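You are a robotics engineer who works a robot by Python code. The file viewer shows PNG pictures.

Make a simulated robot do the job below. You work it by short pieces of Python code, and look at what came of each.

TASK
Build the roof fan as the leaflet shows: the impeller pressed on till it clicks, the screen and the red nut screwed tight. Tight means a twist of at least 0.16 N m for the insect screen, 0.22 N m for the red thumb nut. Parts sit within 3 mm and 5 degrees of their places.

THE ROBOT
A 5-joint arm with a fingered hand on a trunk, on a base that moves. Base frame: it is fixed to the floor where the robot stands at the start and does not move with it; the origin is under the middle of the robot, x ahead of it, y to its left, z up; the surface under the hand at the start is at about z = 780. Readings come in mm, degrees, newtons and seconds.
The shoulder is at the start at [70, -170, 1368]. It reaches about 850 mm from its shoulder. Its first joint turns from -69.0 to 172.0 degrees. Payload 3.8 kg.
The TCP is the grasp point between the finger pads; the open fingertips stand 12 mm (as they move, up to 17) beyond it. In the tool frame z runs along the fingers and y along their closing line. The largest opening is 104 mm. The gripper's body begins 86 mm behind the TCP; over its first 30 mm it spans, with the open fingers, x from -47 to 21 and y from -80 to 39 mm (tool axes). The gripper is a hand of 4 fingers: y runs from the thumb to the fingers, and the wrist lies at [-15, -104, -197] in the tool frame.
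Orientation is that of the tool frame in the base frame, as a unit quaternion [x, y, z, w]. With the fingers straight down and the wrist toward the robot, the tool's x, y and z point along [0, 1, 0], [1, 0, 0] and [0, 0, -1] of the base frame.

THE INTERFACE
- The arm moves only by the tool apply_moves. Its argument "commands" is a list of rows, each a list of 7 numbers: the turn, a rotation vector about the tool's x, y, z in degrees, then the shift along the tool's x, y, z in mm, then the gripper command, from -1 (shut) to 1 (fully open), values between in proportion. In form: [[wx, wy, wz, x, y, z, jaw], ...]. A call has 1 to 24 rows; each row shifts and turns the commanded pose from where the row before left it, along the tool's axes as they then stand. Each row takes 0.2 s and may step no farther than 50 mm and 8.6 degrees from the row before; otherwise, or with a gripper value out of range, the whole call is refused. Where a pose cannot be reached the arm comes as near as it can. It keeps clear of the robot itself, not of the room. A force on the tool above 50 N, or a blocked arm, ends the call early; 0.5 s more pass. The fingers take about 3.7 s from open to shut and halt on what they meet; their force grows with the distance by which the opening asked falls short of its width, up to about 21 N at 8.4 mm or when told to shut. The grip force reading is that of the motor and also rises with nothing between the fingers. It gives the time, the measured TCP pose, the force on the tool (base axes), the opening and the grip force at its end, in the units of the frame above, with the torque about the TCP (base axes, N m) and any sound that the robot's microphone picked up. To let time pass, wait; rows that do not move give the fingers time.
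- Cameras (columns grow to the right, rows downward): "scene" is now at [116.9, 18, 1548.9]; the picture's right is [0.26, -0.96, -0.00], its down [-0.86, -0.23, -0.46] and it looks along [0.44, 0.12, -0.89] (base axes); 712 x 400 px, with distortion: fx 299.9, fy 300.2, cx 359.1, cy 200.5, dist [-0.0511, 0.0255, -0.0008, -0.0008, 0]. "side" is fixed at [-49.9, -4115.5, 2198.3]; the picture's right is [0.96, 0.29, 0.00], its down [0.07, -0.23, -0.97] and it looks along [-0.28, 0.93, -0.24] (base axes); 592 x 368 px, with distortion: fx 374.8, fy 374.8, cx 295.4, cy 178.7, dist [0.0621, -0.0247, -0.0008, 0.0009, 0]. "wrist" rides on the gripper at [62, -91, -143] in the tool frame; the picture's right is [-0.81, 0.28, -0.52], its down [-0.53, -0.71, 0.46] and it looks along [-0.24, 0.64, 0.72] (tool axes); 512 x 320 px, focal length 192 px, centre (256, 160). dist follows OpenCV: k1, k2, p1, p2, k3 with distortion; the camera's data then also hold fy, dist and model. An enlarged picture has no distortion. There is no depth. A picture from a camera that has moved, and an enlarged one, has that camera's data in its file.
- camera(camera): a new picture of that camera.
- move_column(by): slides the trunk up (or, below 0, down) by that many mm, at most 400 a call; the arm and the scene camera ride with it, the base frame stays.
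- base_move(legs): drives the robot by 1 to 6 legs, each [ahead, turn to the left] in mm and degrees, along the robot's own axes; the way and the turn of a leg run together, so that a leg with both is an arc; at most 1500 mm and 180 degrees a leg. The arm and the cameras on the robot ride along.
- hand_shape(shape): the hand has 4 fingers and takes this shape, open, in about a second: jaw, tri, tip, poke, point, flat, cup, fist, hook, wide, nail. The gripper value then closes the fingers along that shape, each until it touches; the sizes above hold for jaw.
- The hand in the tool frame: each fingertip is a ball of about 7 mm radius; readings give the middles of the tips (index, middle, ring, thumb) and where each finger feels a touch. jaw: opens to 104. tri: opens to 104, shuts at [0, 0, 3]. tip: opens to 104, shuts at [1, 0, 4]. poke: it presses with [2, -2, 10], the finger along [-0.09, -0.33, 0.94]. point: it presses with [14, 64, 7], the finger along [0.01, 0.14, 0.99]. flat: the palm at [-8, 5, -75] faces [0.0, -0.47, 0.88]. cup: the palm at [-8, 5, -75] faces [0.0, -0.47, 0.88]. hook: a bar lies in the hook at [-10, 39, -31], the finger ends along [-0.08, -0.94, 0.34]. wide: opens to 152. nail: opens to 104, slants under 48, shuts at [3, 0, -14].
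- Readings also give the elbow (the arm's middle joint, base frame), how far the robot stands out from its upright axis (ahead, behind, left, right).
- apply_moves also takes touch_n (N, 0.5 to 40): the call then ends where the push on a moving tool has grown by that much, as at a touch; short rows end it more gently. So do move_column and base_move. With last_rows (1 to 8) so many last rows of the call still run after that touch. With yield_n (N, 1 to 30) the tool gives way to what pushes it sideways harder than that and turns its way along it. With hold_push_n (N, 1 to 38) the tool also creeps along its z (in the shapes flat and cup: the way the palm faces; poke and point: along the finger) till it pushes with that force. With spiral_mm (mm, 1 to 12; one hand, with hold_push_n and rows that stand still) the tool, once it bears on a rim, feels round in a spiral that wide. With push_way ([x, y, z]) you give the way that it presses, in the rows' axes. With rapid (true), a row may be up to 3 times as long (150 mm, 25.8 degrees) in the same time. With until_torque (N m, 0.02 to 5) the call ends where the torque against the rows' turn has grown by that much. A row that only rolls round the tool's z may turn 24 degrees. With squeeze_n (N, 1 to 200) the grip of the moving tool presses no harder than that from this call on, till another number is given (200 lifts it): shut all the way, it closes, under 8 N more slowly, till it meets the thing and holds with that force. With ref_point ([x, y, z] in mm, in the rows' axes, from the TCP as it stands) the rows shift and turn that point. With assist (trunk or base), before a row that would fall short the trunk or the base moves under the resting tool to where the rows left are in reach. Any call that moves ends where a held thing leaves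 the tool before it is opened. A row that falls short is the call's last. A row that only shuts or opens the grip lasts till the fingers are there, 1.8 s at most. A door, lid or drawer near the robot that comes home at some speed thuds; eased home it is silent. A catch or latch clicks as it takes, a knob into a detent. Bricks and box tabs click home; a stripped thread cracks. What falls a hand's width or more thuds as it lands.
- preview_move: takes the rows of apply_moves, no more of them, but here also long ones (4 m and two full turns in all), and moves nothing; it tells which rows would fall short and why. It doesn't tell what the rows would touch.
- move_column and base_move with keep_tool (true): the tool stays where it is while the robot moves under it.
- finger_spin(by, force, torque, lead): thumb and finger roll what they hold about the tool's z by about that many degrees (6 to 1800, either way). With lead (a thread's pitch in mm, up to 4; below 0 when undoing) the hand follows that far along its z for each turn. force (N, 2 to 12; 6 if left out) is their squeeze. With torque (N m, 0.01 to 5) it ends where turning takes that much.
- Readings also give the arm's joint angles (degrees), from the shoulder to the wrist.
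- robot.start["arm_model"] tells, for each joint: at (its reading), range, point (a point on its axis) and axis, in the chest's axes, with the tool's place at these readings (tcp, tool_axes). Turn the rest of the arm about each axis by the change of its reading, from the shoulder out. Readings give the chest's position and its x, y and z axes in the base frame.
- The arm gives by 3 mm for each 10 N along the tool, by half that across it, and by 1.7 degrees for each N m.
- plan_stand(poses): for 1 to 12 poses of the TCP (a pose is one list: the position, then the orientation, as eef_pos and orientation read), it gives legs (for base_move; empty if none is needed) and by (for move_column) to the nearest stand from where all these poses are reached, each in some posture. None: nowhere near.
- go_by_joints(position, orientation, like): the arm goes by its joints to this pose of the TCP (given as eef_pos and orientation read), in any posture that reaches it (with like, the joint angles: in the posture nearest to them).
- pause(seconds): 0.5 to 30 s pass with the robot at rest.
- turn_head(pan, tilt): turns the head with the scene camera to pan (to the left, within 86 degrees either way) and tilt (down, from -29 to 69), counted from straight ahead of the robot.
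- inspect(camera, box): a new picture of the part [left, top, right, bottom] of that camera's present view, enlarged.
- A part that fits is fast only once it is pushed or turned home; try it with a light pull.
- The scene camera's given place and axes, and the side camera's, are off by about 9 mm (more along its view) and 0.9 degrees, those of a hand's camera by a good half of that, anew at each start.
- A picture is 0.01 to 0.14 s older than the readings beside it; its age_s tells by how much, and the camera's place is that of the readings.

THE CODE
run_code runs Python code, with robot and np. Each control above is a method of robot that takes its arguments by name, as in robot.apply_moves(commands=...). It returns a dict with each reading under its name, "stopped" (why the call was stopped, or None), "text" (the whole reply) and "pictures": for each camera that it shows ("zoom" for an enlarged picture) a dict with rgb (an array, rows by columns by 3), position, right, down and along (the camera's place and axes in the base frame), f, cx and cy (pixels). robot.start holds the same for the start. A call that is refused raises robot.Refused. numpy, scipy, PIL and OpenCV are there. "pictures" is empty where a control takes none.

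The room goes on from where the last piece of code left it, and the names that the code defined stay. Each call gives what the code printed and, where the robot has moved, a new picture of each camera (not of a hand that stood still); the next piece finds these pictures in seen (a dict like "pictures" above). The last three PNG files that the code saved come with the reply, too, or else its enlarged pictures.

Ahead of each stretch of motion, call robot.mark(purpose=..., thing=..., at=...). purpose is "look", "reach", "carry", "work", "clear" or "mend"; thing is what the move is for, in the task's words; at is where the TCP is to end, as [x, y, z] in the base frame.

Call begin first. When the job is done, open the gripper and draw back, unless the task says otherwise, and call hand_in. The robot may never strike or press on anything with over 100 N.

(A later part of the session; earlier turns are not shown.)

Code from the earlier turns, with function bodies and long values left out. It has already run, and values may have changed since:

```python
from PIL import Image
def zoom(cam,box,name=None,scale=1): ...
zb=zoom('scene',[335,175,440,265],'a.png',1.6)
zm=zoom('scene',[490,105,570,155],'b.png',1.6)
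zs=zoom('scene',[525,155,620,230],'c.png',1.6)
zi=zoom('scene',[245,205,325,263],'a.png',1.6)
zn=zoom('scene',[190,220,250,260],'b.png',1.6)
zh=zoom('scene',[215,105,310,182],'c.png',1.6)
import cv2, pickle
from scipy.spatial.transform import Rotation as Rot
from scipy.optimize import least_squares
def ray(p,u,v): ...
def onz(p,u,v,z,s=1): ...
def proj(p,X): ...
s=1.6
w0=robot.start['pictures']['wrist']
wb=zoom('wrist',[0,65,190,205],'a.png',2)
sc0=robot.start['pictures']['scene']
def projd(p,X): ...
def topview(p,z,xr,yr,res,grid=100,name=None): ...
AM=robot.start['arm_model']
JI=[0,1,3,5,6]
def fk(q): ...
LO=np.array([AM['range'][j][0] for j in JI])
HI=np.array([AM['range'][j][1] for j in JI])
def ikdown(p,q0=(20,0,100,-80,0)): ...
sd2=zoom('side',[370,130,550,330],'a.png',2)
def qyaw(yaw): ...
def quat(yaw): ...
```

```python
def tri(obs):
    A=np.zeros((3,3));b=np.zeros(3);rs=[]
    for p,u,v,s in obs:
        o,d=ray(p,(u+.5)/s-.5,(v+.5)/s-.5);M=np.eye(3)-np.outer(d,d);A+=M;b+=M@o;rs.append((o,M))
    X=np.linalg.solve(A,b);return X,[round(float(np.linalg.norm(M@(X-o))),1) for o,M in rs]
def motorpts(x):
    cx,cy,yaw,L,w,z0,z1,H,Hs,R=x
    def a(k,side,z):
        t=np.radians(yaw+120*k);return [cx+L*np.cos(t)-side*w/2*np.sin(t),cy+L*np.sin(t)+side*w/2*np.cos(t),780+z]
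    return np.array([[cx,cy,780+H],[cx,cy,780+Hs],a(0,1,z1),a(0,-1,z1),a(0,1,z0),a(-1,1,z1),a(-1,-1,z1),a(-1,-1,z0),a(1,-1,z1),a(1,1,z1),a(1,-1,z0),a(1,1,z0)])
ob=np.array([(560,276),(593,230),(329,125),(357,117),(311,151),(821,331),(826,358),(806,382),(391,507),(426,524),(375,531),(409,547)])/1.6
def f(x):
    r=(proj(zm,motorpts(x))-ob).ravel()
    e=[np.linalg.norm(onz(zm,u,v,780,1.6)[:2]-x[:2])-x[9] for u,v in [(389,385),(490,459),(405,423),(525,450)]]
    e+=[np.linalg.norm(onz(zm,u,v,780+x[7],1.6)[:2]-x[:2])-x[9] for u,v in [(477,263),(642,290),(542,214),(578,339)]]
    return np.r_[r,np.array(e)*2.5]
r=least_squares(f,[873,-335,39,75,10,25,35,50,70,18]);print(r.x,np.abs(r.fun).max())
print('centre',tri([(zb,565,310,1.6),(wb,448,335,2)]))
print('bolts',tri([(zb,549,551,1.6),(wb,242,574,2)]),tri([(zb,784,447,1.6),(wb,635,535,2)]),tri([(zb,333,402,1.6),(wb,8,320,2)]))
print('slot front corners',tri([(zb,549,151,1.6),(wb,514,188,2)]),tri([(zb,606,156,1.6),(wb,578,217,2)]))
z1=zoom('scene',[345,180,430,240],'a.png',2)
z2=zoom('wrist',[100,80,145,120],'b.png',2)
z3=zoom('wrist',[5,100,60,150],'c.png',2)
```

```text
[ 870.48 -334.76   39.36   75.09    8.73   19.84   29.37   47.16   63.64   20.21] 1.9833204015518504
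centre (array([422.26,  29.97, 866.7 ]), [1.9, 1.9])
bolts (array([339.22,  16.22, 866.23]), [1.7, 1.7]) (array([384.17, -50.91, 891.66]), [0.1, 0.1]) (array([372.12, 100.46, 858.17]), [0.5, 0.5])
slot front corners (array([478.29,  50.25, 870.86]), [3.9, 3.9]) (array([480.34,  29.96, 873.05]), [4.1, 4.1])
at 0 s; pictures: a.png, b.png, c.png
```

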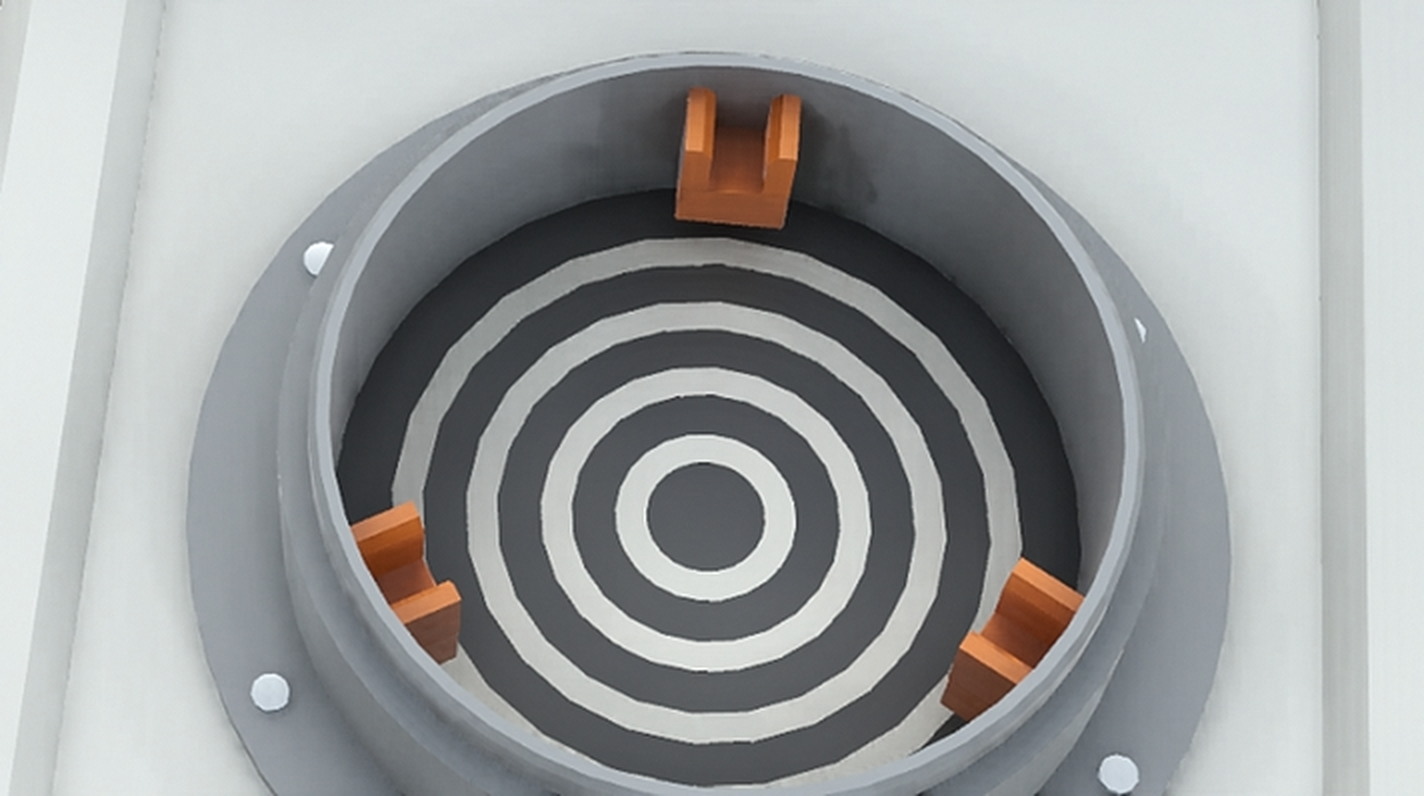

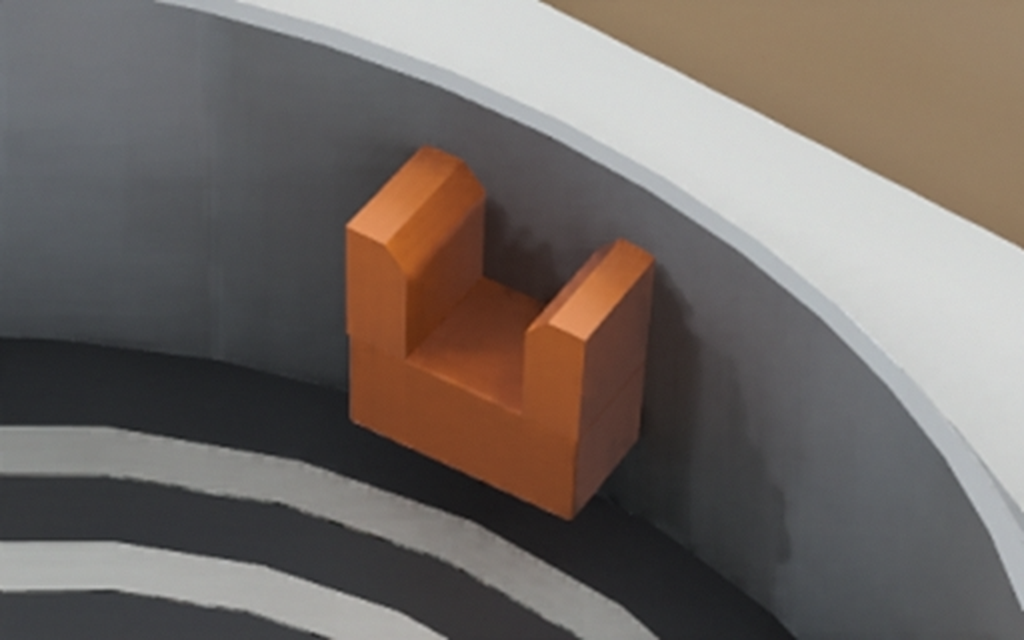

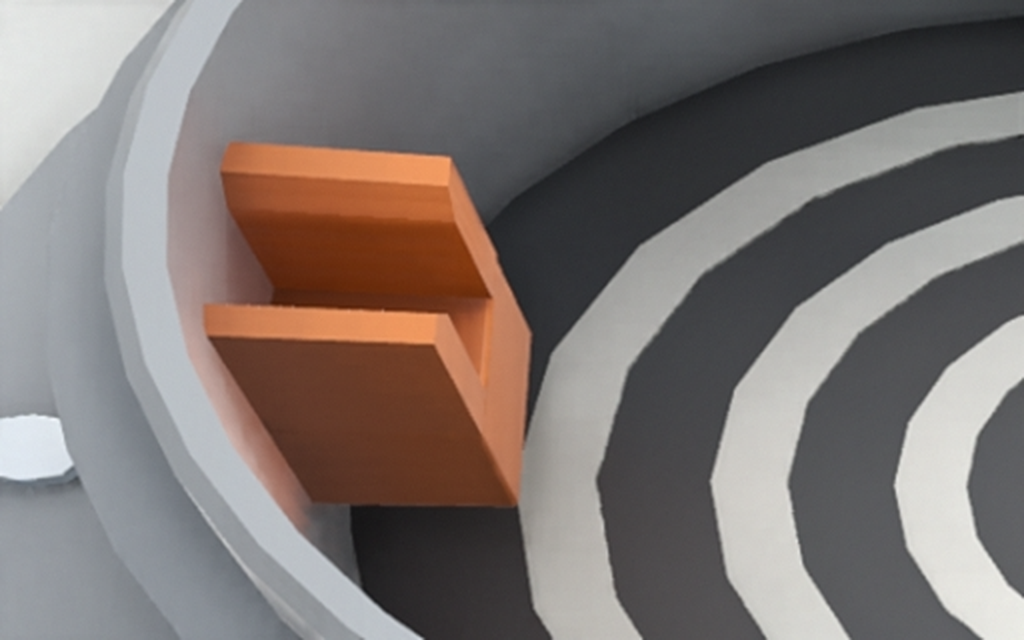

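```python
def Rz(a): return Rot.from_euler('z',a,degrees=True).as_matrix()
def ikw(p,st,q0=None):
    bx,by,h,cz=st; c=np.array([bx,by,cz]); pc=Rz(h).T@(np.array(p,float)-c)
    q,e,yaw,pts=ikdown(pc,q0 if q0 is not None else (20,0,100,-80,0))
    return q,e,yaw+h,[Rz(h)@a+c for a in pts],pc
Mo=[868,-335,820];Fa=[450,30,850];Ho=[615,472,840];Sc=[665,-462,855];Im=[342,287,805];Nu=[278,458,792]
for P in [(120,-120),(130,-160),(150,-200),(110,-200)]:
    print('P',P)
    for cz in (1150,1250,1300):
        print('  motor',cz,' '.join('%d:%s'%(h,'%.0f'%a[2] if a[1]<1 else '--') for h in range(-20,50,5) for a in [ikw(Mo,(*P,h,cz))]))
    for cz in (1250,1300,1368,1440):
        print('  fan  ',cz,' '.join('%d:%s'%(h,'%.0f'%a[2] if a[1]<1 else '--') for h in range(25,95,5) for a in [ikw(Fa,(*P,h,cz))]))
    for cz in (1150,1250,1300):
        print('  hood ',cz,' '.join('%d:%s'%(h,'%.0f'%a[2] if a[1]<1 else '--') for h in range(40,110,5) for a in [ikw(Ho,(*P,h,cz))]))
```

```text
P (120, -120)
  motor 1150 -20:-- -15:-- -10:-2 -5:-4 0:-8 5:-12 10:-17 15:-23 20:-30 25:-39 30:-50 35:-64 40:-83 45:-102
  motor 1250 -20:-- -15:-- -10:-- -5:-- 0:-7 5:-11 10:-15 15:-20 20:-26 25:-33 30:-43 35:-55 40:-73 45:-91
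  motor 1300 -20:-- -15:-- -10:-- -5:-- 0:-- 5:-- 10:-13 15:-18 20:-23 25:-29 30:-37 35:-48 40:-63 45:-79
  fan   1250 25:-- 30:-- 35:56 40:53 45:51 50:50 55:-- 60:-- 65:-- 70:-- 75:-- 80:-- 85:-- 90:--
  fan   1300 25:-- 30:-- 35:53 40:51 45:50 50:50 55:50 60:51 65:54 70:62 75:-- 80:-- 85:-- 90:--
  fan   1368 25:-- 30:50 35:49 40:49 45:49 50:50 55:51 60:53 65:57 70:62 75:71 80:86 85:107 90:--
  fan   1440 25:46 30:46 35:47 40:47 45:48 50:50 55:52 60:54 65:57 70:62 75:67 80:75 85:83 90:94
  hood  1150 40:-- 45:-- 50:-- 55:65 60:63 65:59 70:55 75:50 80:44 85:37 90:28 95:18 100:3 105:-15
  hood  1250 40:-- 45:-- 50:-- 55:-- 60:62 65:60 70:56 75:52 80:47 85:41 90:33 95:24 100:10 105:-8
  hood  1300 40:-- 45:-- 50:-- 55:-- 60:-- 65:-- 70:57 75:53 80:49 85:43 90:37 95:29 100:17 105:1
P (130, -160)
  motor 1150 -20:-- -15:4 -10:3 -5:1 0:-3 5:-7 10:-12 15:-17 20:-24 25:-32 30:-43 35:-57 40:-76 45:-101
  motor 1250 -20:-- -15:-- -10:-- -5:0 0:-3 5:-6 10:-10 15:-15 20:-20 25:-27 30:-36 35:-48 40:-66 45:-90
  motor 1300 -20:-- -15:-- -10:-- -5:-- 0:-- 5:-5 10:-9 15:-13 20:-18 25:-23 30:-31 35:-41 40:-56 45:-77
  fan   1250 25:-- 30:-- 35:-- 40:63 45:60 50:57 55:55 60:-- 65:-- 70:-- 75:85 80:-- 85:-- 90:--
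  fan   1300 25:-- 30:-- 35:-- 40:59 45:57 50:56 55:55 60:55 65:56 70:58 75:63 80:135 85:-- 90:--
  fan   1368 25:-- 30:-- 35:56 40:55 45:55 50:55 55:55 60:56 65:58 70:61 75:65 80:73 85:87 90:109
  fan   1440 25:-- 30:53 35:52 40:53 45:53 50:54 55:55 60:57 65:59 70:62 75:66 80:71 85:78 90:87
  hood  1150 40:-- 45:-- 50:-- 55:-- 60:-- 65:63 70:60 75:55 80:50 85:44 90:37 95:28 100:17 105:4
  hood  1250 40:-- 45:-- 50:-- 55:-- 60:-- 65:-- 70:61 75:57 80:52 85:47 90:41 95:33 100:23 105:10
  hood  1300 40:-- 45:-- 50:-- 55:-- 60:-- 65:-- 70:-- 75:-- 80:54 85:49 90:44 95:37 100:28 105:17
P (150, -200)
  motor 1150 -20:10 -15:11 -10:9 -5:6 0:3 5:-1 10:-6 15:-12 20:-18 25:-26 30:-36 35:-49 40:-69 45:--
  motor 1250 -20:-- -15:-- -10:7 -5:5 0:3 5:-1 10:-5 15:-9 20:-14 25:-21 30:-29 35:-40 40:-58 45:-90
  motor 1300 -20:-- -15:-- -10:-- -5:-- 0:2 5:-0 10:-4 15:-8 20:-12 25:-18 30:-24 35:-33 40:-47 45:-73
  fan   1250 25:-- 30:-- 35:-- 40:-- 45:71 50:67 55:65 60:62 65:60 70:-- 75:-- 80:-- 85:-- 90:--
  fan   1300 25:-- 30:-- 35:-- 40:-- 45:67 50:65 55:63 60:62 65:61 70:61 75:63 80:66 85:79 90:--
  fan   1368 25:-- 30:-- 35:-- 40:64 45:62 50:62 55:61 60:61 65:62 70:63 75:66 80:69 85:76 90:87
  fan   1440 25:-- 30:-- 35:60 40:59 45:59 50:60 55:60 60:61 65:63 70:64 75:67 80:70 85:75 90:81
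  hood  1150 40:-- 45:-- 50:-- 55:-- 60:-- 65:-- 70:65 75:61 80:57 85:52 90:46 95:38 100:30 105:19
  hood  1250 40:-- 45:-- 50:-- 55:-- 60:-- 65:-- 70:-- 75:-- 80:60 85:54 90:49 95:42 100:34 105:25
  hood  1300 40:-- 45:-- 50:-- 55:-- 60:-- 65:-- 70:-- 75:-- 80:-- 85:-- 90:52 95:46 100:39 105:31
P (110, -200)
  motor 1150 -20:-- -15:-- -10:-- -5:5 0:2 5:-1 10:-5 15:-10 20:-16 25:-23 30:-32 35:-43 40:-57 45:-76
  motor 1250 -20:-- -15:-- -10:-- -5:-- 0:-- 5:-1 10:-4 15:-8 20:-13 25:-19 30:-26 35:-35 40:-48 45:-66
  motor 1300 -20:-- -15:-- -10:-- -5:-- 0:-- 5:-- 10:-3 15:-7 20:-11 25:-16 30:-22 35:-30 40:-41 45:-56
  fan   1250 25:-- 30:-- 35:-- 40:67 45:63 50:60 55:57 60:54 65:52 70:50 75:49 80:-- 85:-- 90:--
  fan   1300 25:-- 30:-- 35:-- 40:64 45:61 50:58 55:57 60:55 65:54 70:54 75:55 80:60 85:-- 90:--
  fan   1368 25:-- 30:-- 35:61 40:59 45:58 50:57 55:56 60:56 65:56 70:57 75:60 80:64 85:74 90:95
  fan   1440 25:-- 30:57 35:57 40:56 45:56 50:56 55:56 60:57 65:58 70:60 75:62 80:66 85:71 90:79
  hood  1150 40:-- 45:-- 50:-- 55:-- 60:-- 65:-- 70:-- 75:-- 80:54 85:49 90:43 95:36 100:27 105:17
  hood  1250 40:-- 45:-- 50:-- 55:-- 60:-- 65:-- 70:-- 75:-- 80:-- 85:-- 90:47 95:40 100:33 105:24
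  hood  1300 40:-- 45:-- 50:-- 55:-- 60:-- 65:-- 70:-- 75:-- 80:-- 85:-- 90:-- 95:-- 100:41 105:32
at 0 s; pictures: none, as the robot has not moved
```

```python
from scipy.optimize import brentq
for P in [(120,-120),(160,-130),(200,-150),(160,-170)]:
  for cz in (1200,1280,1368):
    for yt in (-37,):
        best=None
        for h in np.arange(5,50,1.):
            a=ikw(Mo,(*P,h,cz))
            if a[1]<1 and (best is None or abs(a[2]-yt)<abs(best[1][2]-yt)): best=(h,a)
        if best:
            h,a=best; up=ikw(np.add(Mo,[0,0,130]),(*P,h,cz),a[0])
            print(P,cz,h,'q',a[0],'yaw %.1f'%a[2],'elbow',a[3][0],'pc',a[4],'up yaw %.1f'%up[2],round(up[1],1))
        else: print(P,cz,None)
for z,cz in ((850,1280),(850,1368),(950,1280),(950,1368),(1000,1368),(1060,1368),(1060,1450)):
    a=ikw([450,30,z],(90,-190,53,cz));print(z,cz,a[0],round(a[1],1),round(a[2],1),a[3][0])
```

```text
(120, -120) 1200 25.0 q [ 33.25  32.61  67.14 -78.49  48.5 ] yaw -36.4 elbow [ 496.99 -333.07  977.15] pc [ 587.06 -510.97 -380.  ] up yaw -39.8 0.0
(120, -120) 1280 29.0 q [ 28.33  33.98  56.21 -65.77  54.83] yaw -37.3 elbow [ 495.07 -322.8  1046.32] pc [ 549.98 -550.68 -460.  ] up yaw -47.4 0.0
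(120, -120) 1368 36.0 q [ 27.49  36.05  33.34 -45.55  60.17] yaw -36.9 elbow [ 517.5  -287.65 1138.27] pc [ 478.77 -613.6  -548.  ] up yaw -60.3 0.0
(160, -130) 1200 24.0 q [ 26.44  31.96  79.87 -85.33  51.97] yaw -37.1 elbow [ 507.41 -357.58  955.37] pc [ 563.41 -475.25 -380.  ] up yaw -41.6 0.0
(160, -130) 1280 27.0 q [ 20.89  32.44  70.31 -72.    56.4 ] yaw -36.0 elbow [ 497.73 -352.55 1022.96] pc [ 537.76 -504.08 -460.  ] up yaw -47.1 0.0
(160, -130) 1368 34.0 q [ 16.42  34.71  53.7  -55.87  65.19] yaw -37.0 elbow [ 509.92 -331.62 1108.76] pc [ 472.32 -565.86 -548.  ] up yaw -61.7 0.0
(200, -150) 1200 24.0 q [ 19.88  31.43  91.66 -91.04  54.59] yaw -36.1 elbow [ 520.4  -386.68  937.75] pc [ 535.   -440.71 -380.  ] up yaw -41.9 0.0
(200, -150) 1280 28.0 q [ 12.71  32.98  82.93 -78.45  61.93] yaw -36.4 elbow [ 509.   -386.95 1008.76] pc [ 502.96 -476.95 -460.  ] up yaw -50.4 0.0
(200, -150) 1368 35.0 q [  6.51  35.08  68.53 -63.06  71.59] yaw -36.9 elbow [ 516.39 -373.54 1095.38] pc [ 441.08 -534.69 -548.  ] up yaw -70.7 0.0
(160, -170) 1200 28.0 q [ 24.25  33.08  82.8  -88.09  55.78] yaw -36.6 elbow [ 515.42 -382.83  952.87] pc [ 547.66 -478.07 -380.  ] up yaw -41.5 0.0
(160, -170) 1280 32.0 q [ 17.84  34.34  73.46 -75.97  63.18] yaw -37.5 elbow [ 507.45 -378.6  1022.32] pc [ 512.98 -515.11 -460.  ] up yaw -50.6 0.0
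(160, -170) 1368 38.0 q [ 13.49  35.44  57.41 -59.05  69.55] yaw -36.4 elbow [ 514.27 -358.12 1106.01] pc [ 456.33 -565.91 -548.  ] up yaw -65.1 0.0
850 1280 [-12.95   0.13 130.47 -80.52   0.22] 0.0 52.9 [ 239.66 -274.2   942.51]
850 1368 [-16.29   0.1  114.95 -61.66   0.18] 0.0 52.9 [ 227.76 -289.78 1033.84]
950 1280 [  -1.25    0.14  143.87 -105.62    0.25] 0.0 52.8 [ 281.51 -218.81  939.96]
950 1368 [-12.03   0.13 132.34 -83.3    0.22] 0.0 52.9 [ 242.91 -269.92 1029.8 ]
1000 1368 [ -6.84   0.14 139.38 -95.54   0.24] 0.0 52.8 [ 261.48 -245.36 1027.41]
1060 1368 [   3.67   -0.    144.   -111.37   -0.14] 9.3 53.1 [ 298.31 -195.08 1031.11]
1060 1450 [ -9.42   0.13 136.43 -90.01   0.23] 0.0 52.8 [ 252.27 -257.56 1110.25]
at 0 s; pictures: none, as the robot has not moved
```

```python
SH={}   # named shots
last=robot.start
def keep(name,p,cam,st):
    p=dict(p); p['cam']=cam; p['st']=st; p['rd']={k:v for k,v in last.items() if k not in('pictures','arm_model')}; SH[name]=p; return p
for n,p,c in [('zb0',zb,'scene'),('zm0',zm,'scene'),('zs0',zs,'scene'),('zi0',zi,'scene'),('zn0',zn,'scene'),('zh0',zh,'scene'),('wb0',wb,'wrist'),('z10',z1,'scene'),('z20',z2,'wrist'),('z30',z3,'wrist')]: keep(n,p,c,0)
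def shot(name,cam,box,st,f=None,scale=1.6): return keep(name,zoom(cam,box,f,scale),cam,st)
shot('zl0','scene',[315,30,490,160],0)
shot('zsheet0','scene',[305,160,465,285],0,'a.png',2)
shot('wl0','wrist',[55,0,300,115],0)
shot('wsheet0','wrist',[0,25,225,265],0,'b.png',2)
shot('wtips0','wrist',[205,100,345,290],0,'c.png',2)
shot('zhand0','scene',[460,185,560,275],0);
```

```text
at 0 s; pictures: a.png, b.png, c.png
```

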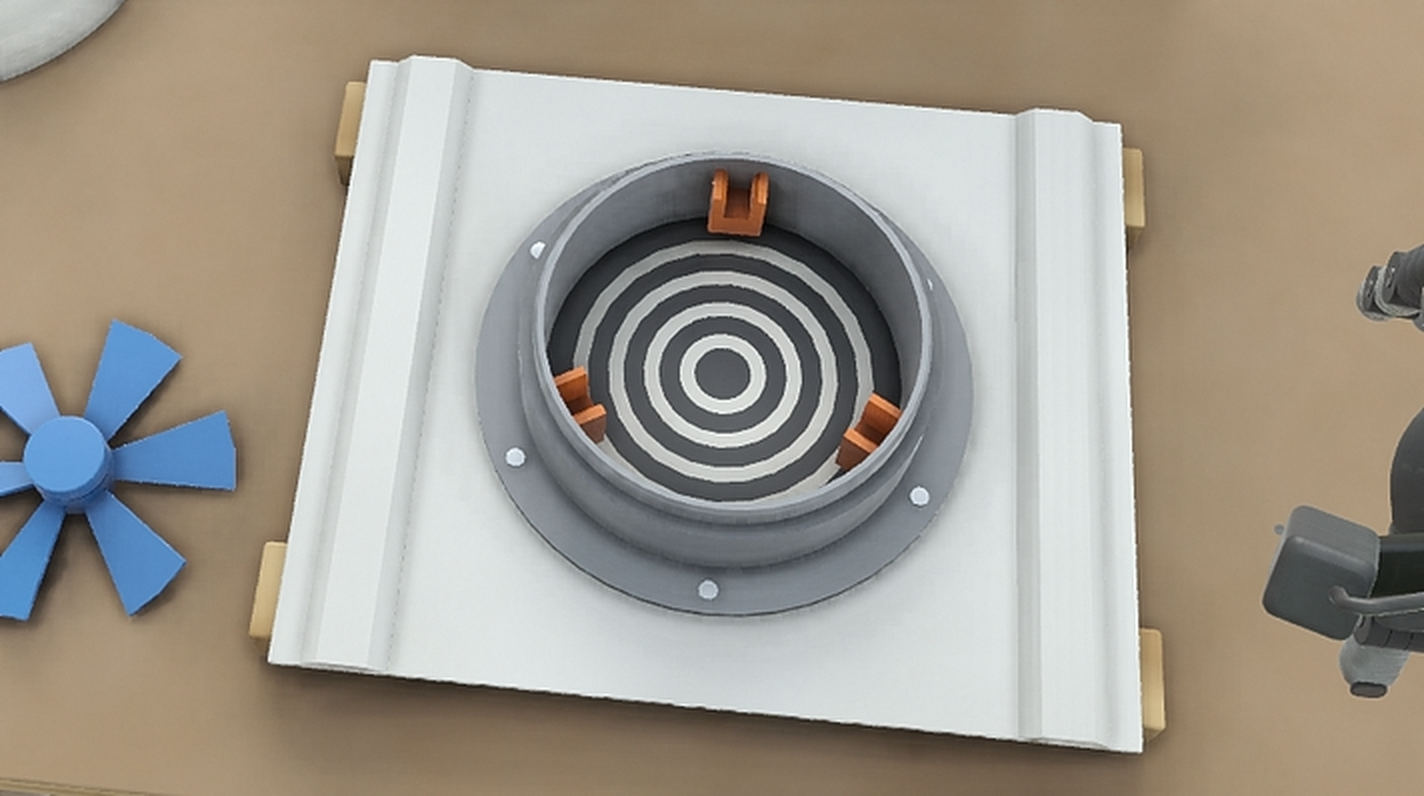

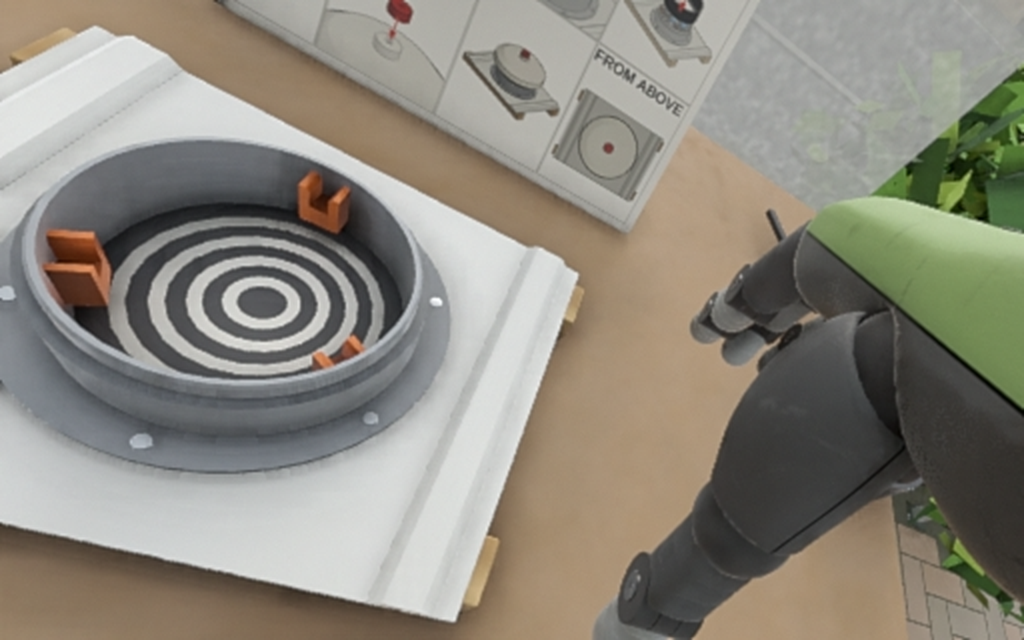

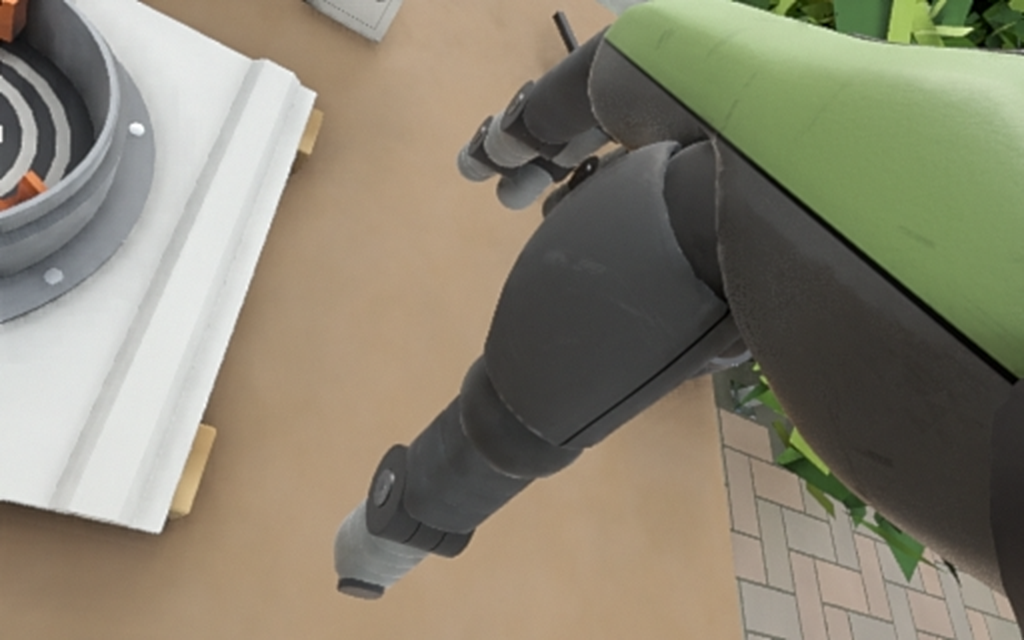

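```python
def show(r):
    global last
    last=r; print(r['text'])
robot.mark(purpose='reach',thing='motor',at=[868,-335,820])
show(robot.base_move(legs=[[0,-47],[205,0],[0,75]]))
```

```text
clock: 6.7
eef_pos: [549.2, -111.6, 1012.4]
orientation: [0.523, 0.852, -0.002, 0.004]
contact_force: [0.1, -0.7, 0.4]
moment: [0.04, 0.0, 0.02]
finger_gap: 103.7
gripper_force: 0.0
shape: jaw
fingertips: [[5.3, 57.7, 2.9], [-11.2, 58.6, 4.2], [-27.2, 59.0, 0.0], [0.2, -58.8, 2.3]]
joint angles: [-7.2, 0.6, 0.0, 143.2, 0.0, -99.0, 0.4]
elbow: [269.8, -272.5, 1028.4]
trunk travel left (down, up): [-820.0, 120.0]
robot x, y, heading: [137.2, -145.4, 26.9]
stands out: [456.0, 272.0, 309.0, 309.0]
chest position: [139.4, -144.6, 1368.8]
chest axes: [[0.89, 0.456, -0.0001], [-0.456, 0.89, 0.0], [0.0001, 0.0001, 1.0]]
head pan, tilt: [15.3, 62.7]
at 7 s; pictures: scene, wrist, side
```

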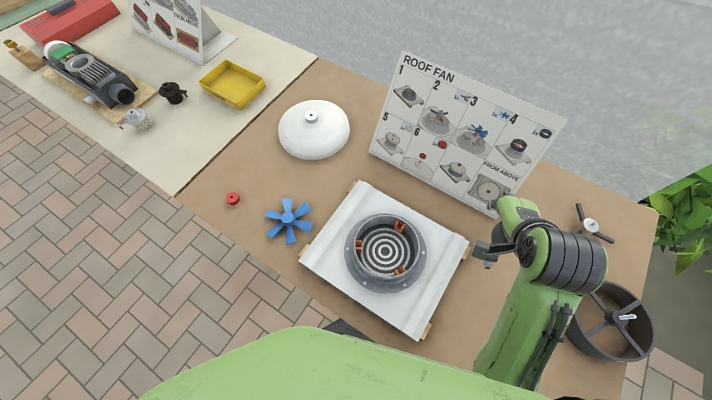

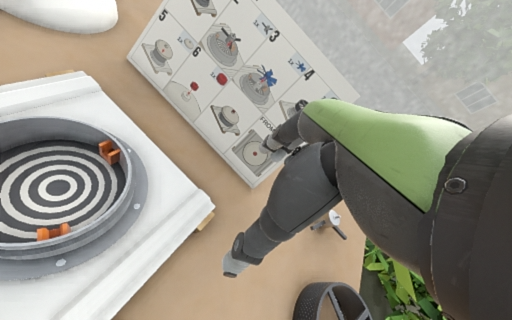

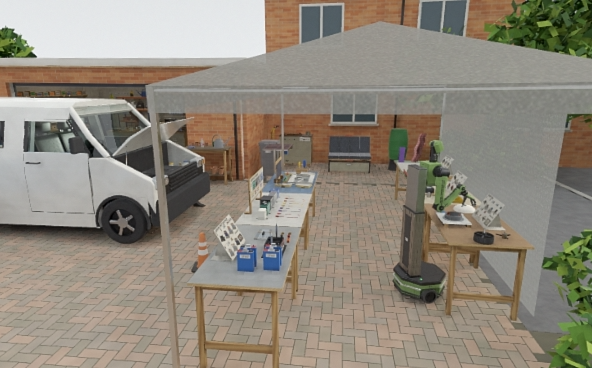

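```python
shot('zl1','scene',[365,45,570,220],1)
shot('zsheet1','scene',[295,175,475,345],1,'a.png',2)
shot('zb1','scene',[340,210,430,295],1,'b.png',2)
shot('zm1','scene',[560,195,630,250],1,'c.png',2)
shot('zs1','scene',[565,275,660,368],1)
shot('zi1','scene',[255,192,325,248],1)
shot('zn1','scene',[205,180,260,220],1)
shot('zh1','scene',[270,95,358,165],1)
shot('wl1','wrist',[120,0,360,190],1)
shot('wsheet1','wrist',[0,65,220,315],1)
shot('wb1','wrist',[0,110,155,285],1)
shot('wm1','wrist',[300,200,360,250],1);
```

```text
at 7 s; pictures: a.png, b.png, c.png
```

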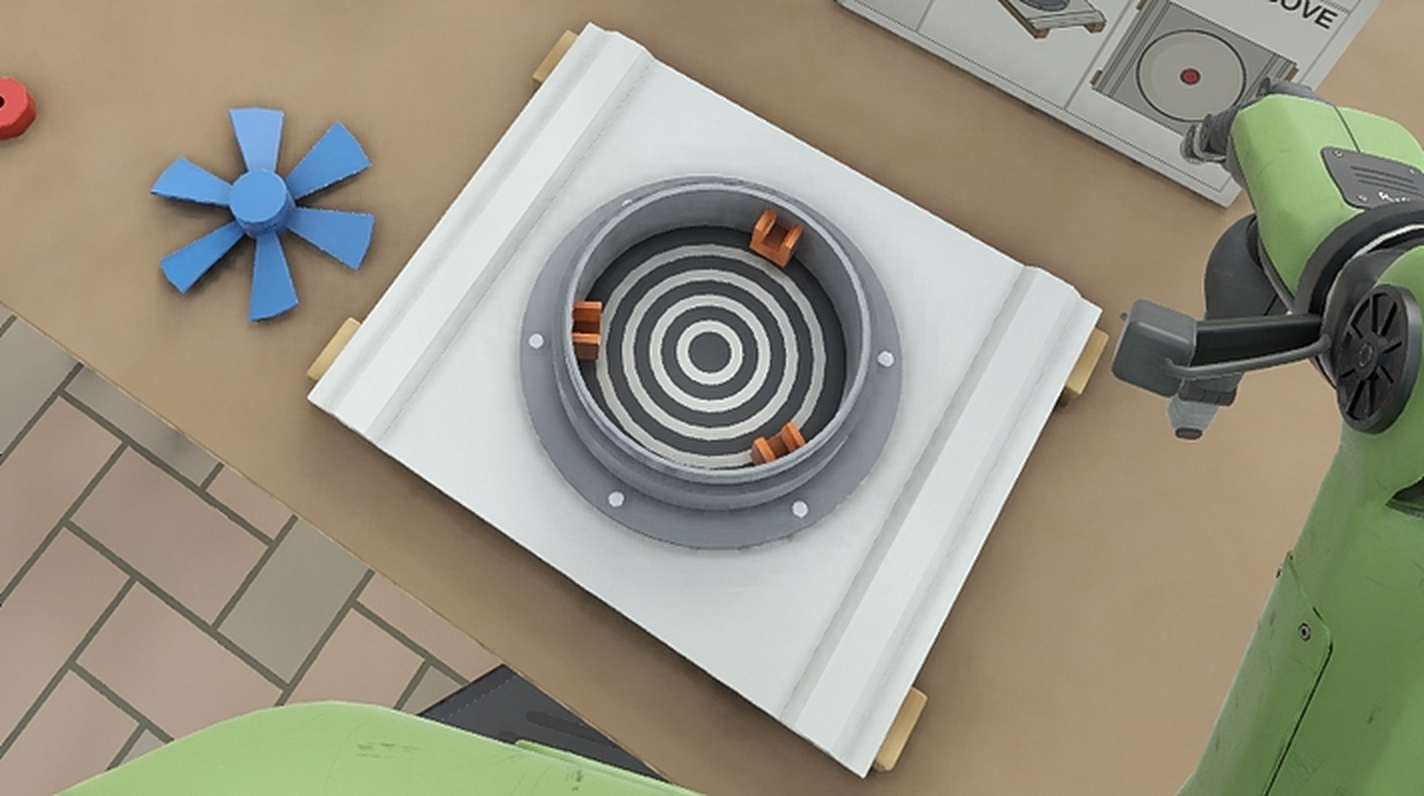

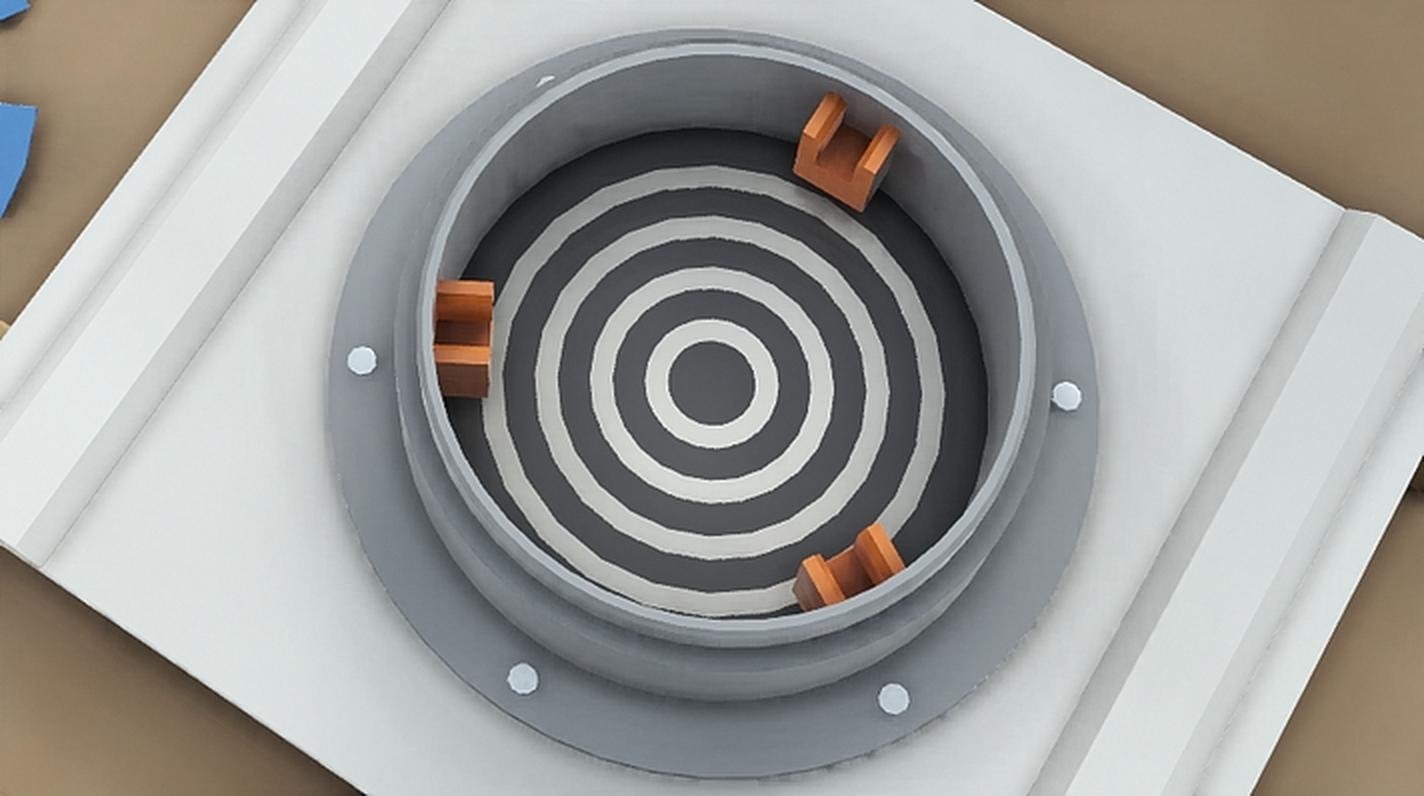

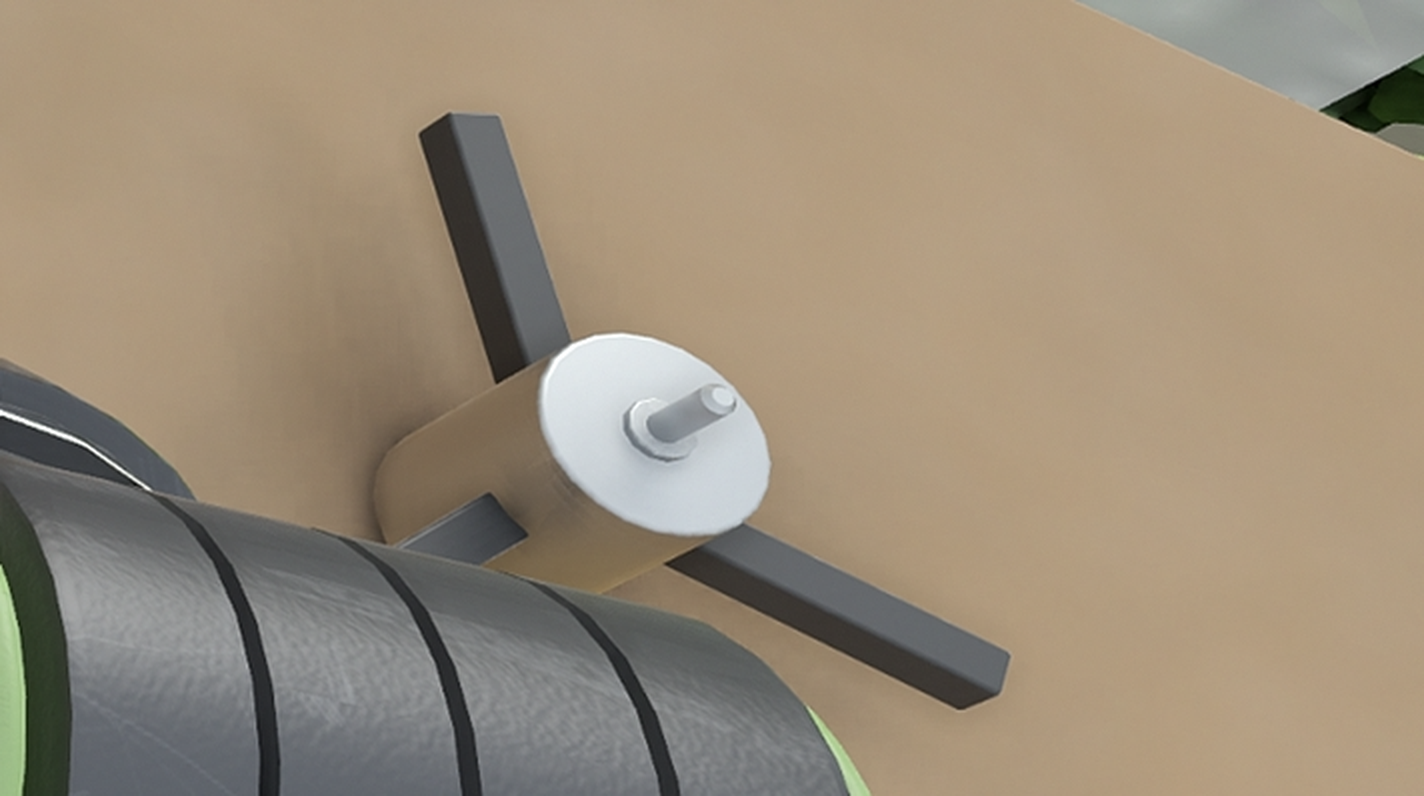

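```python
def sv(name,f,s=2):
    im=Image.fromarray(SH[name]['rgb']); im.resize((int(im.width*s),int(im.height*s)),Image.LANCZOS).save(f)
sv('wsheet1','a.png');sv('wm1','b.png');sv('zs1','c.png')
```

```text
at 7 s; pictures: a.png, b.png, c.png
```

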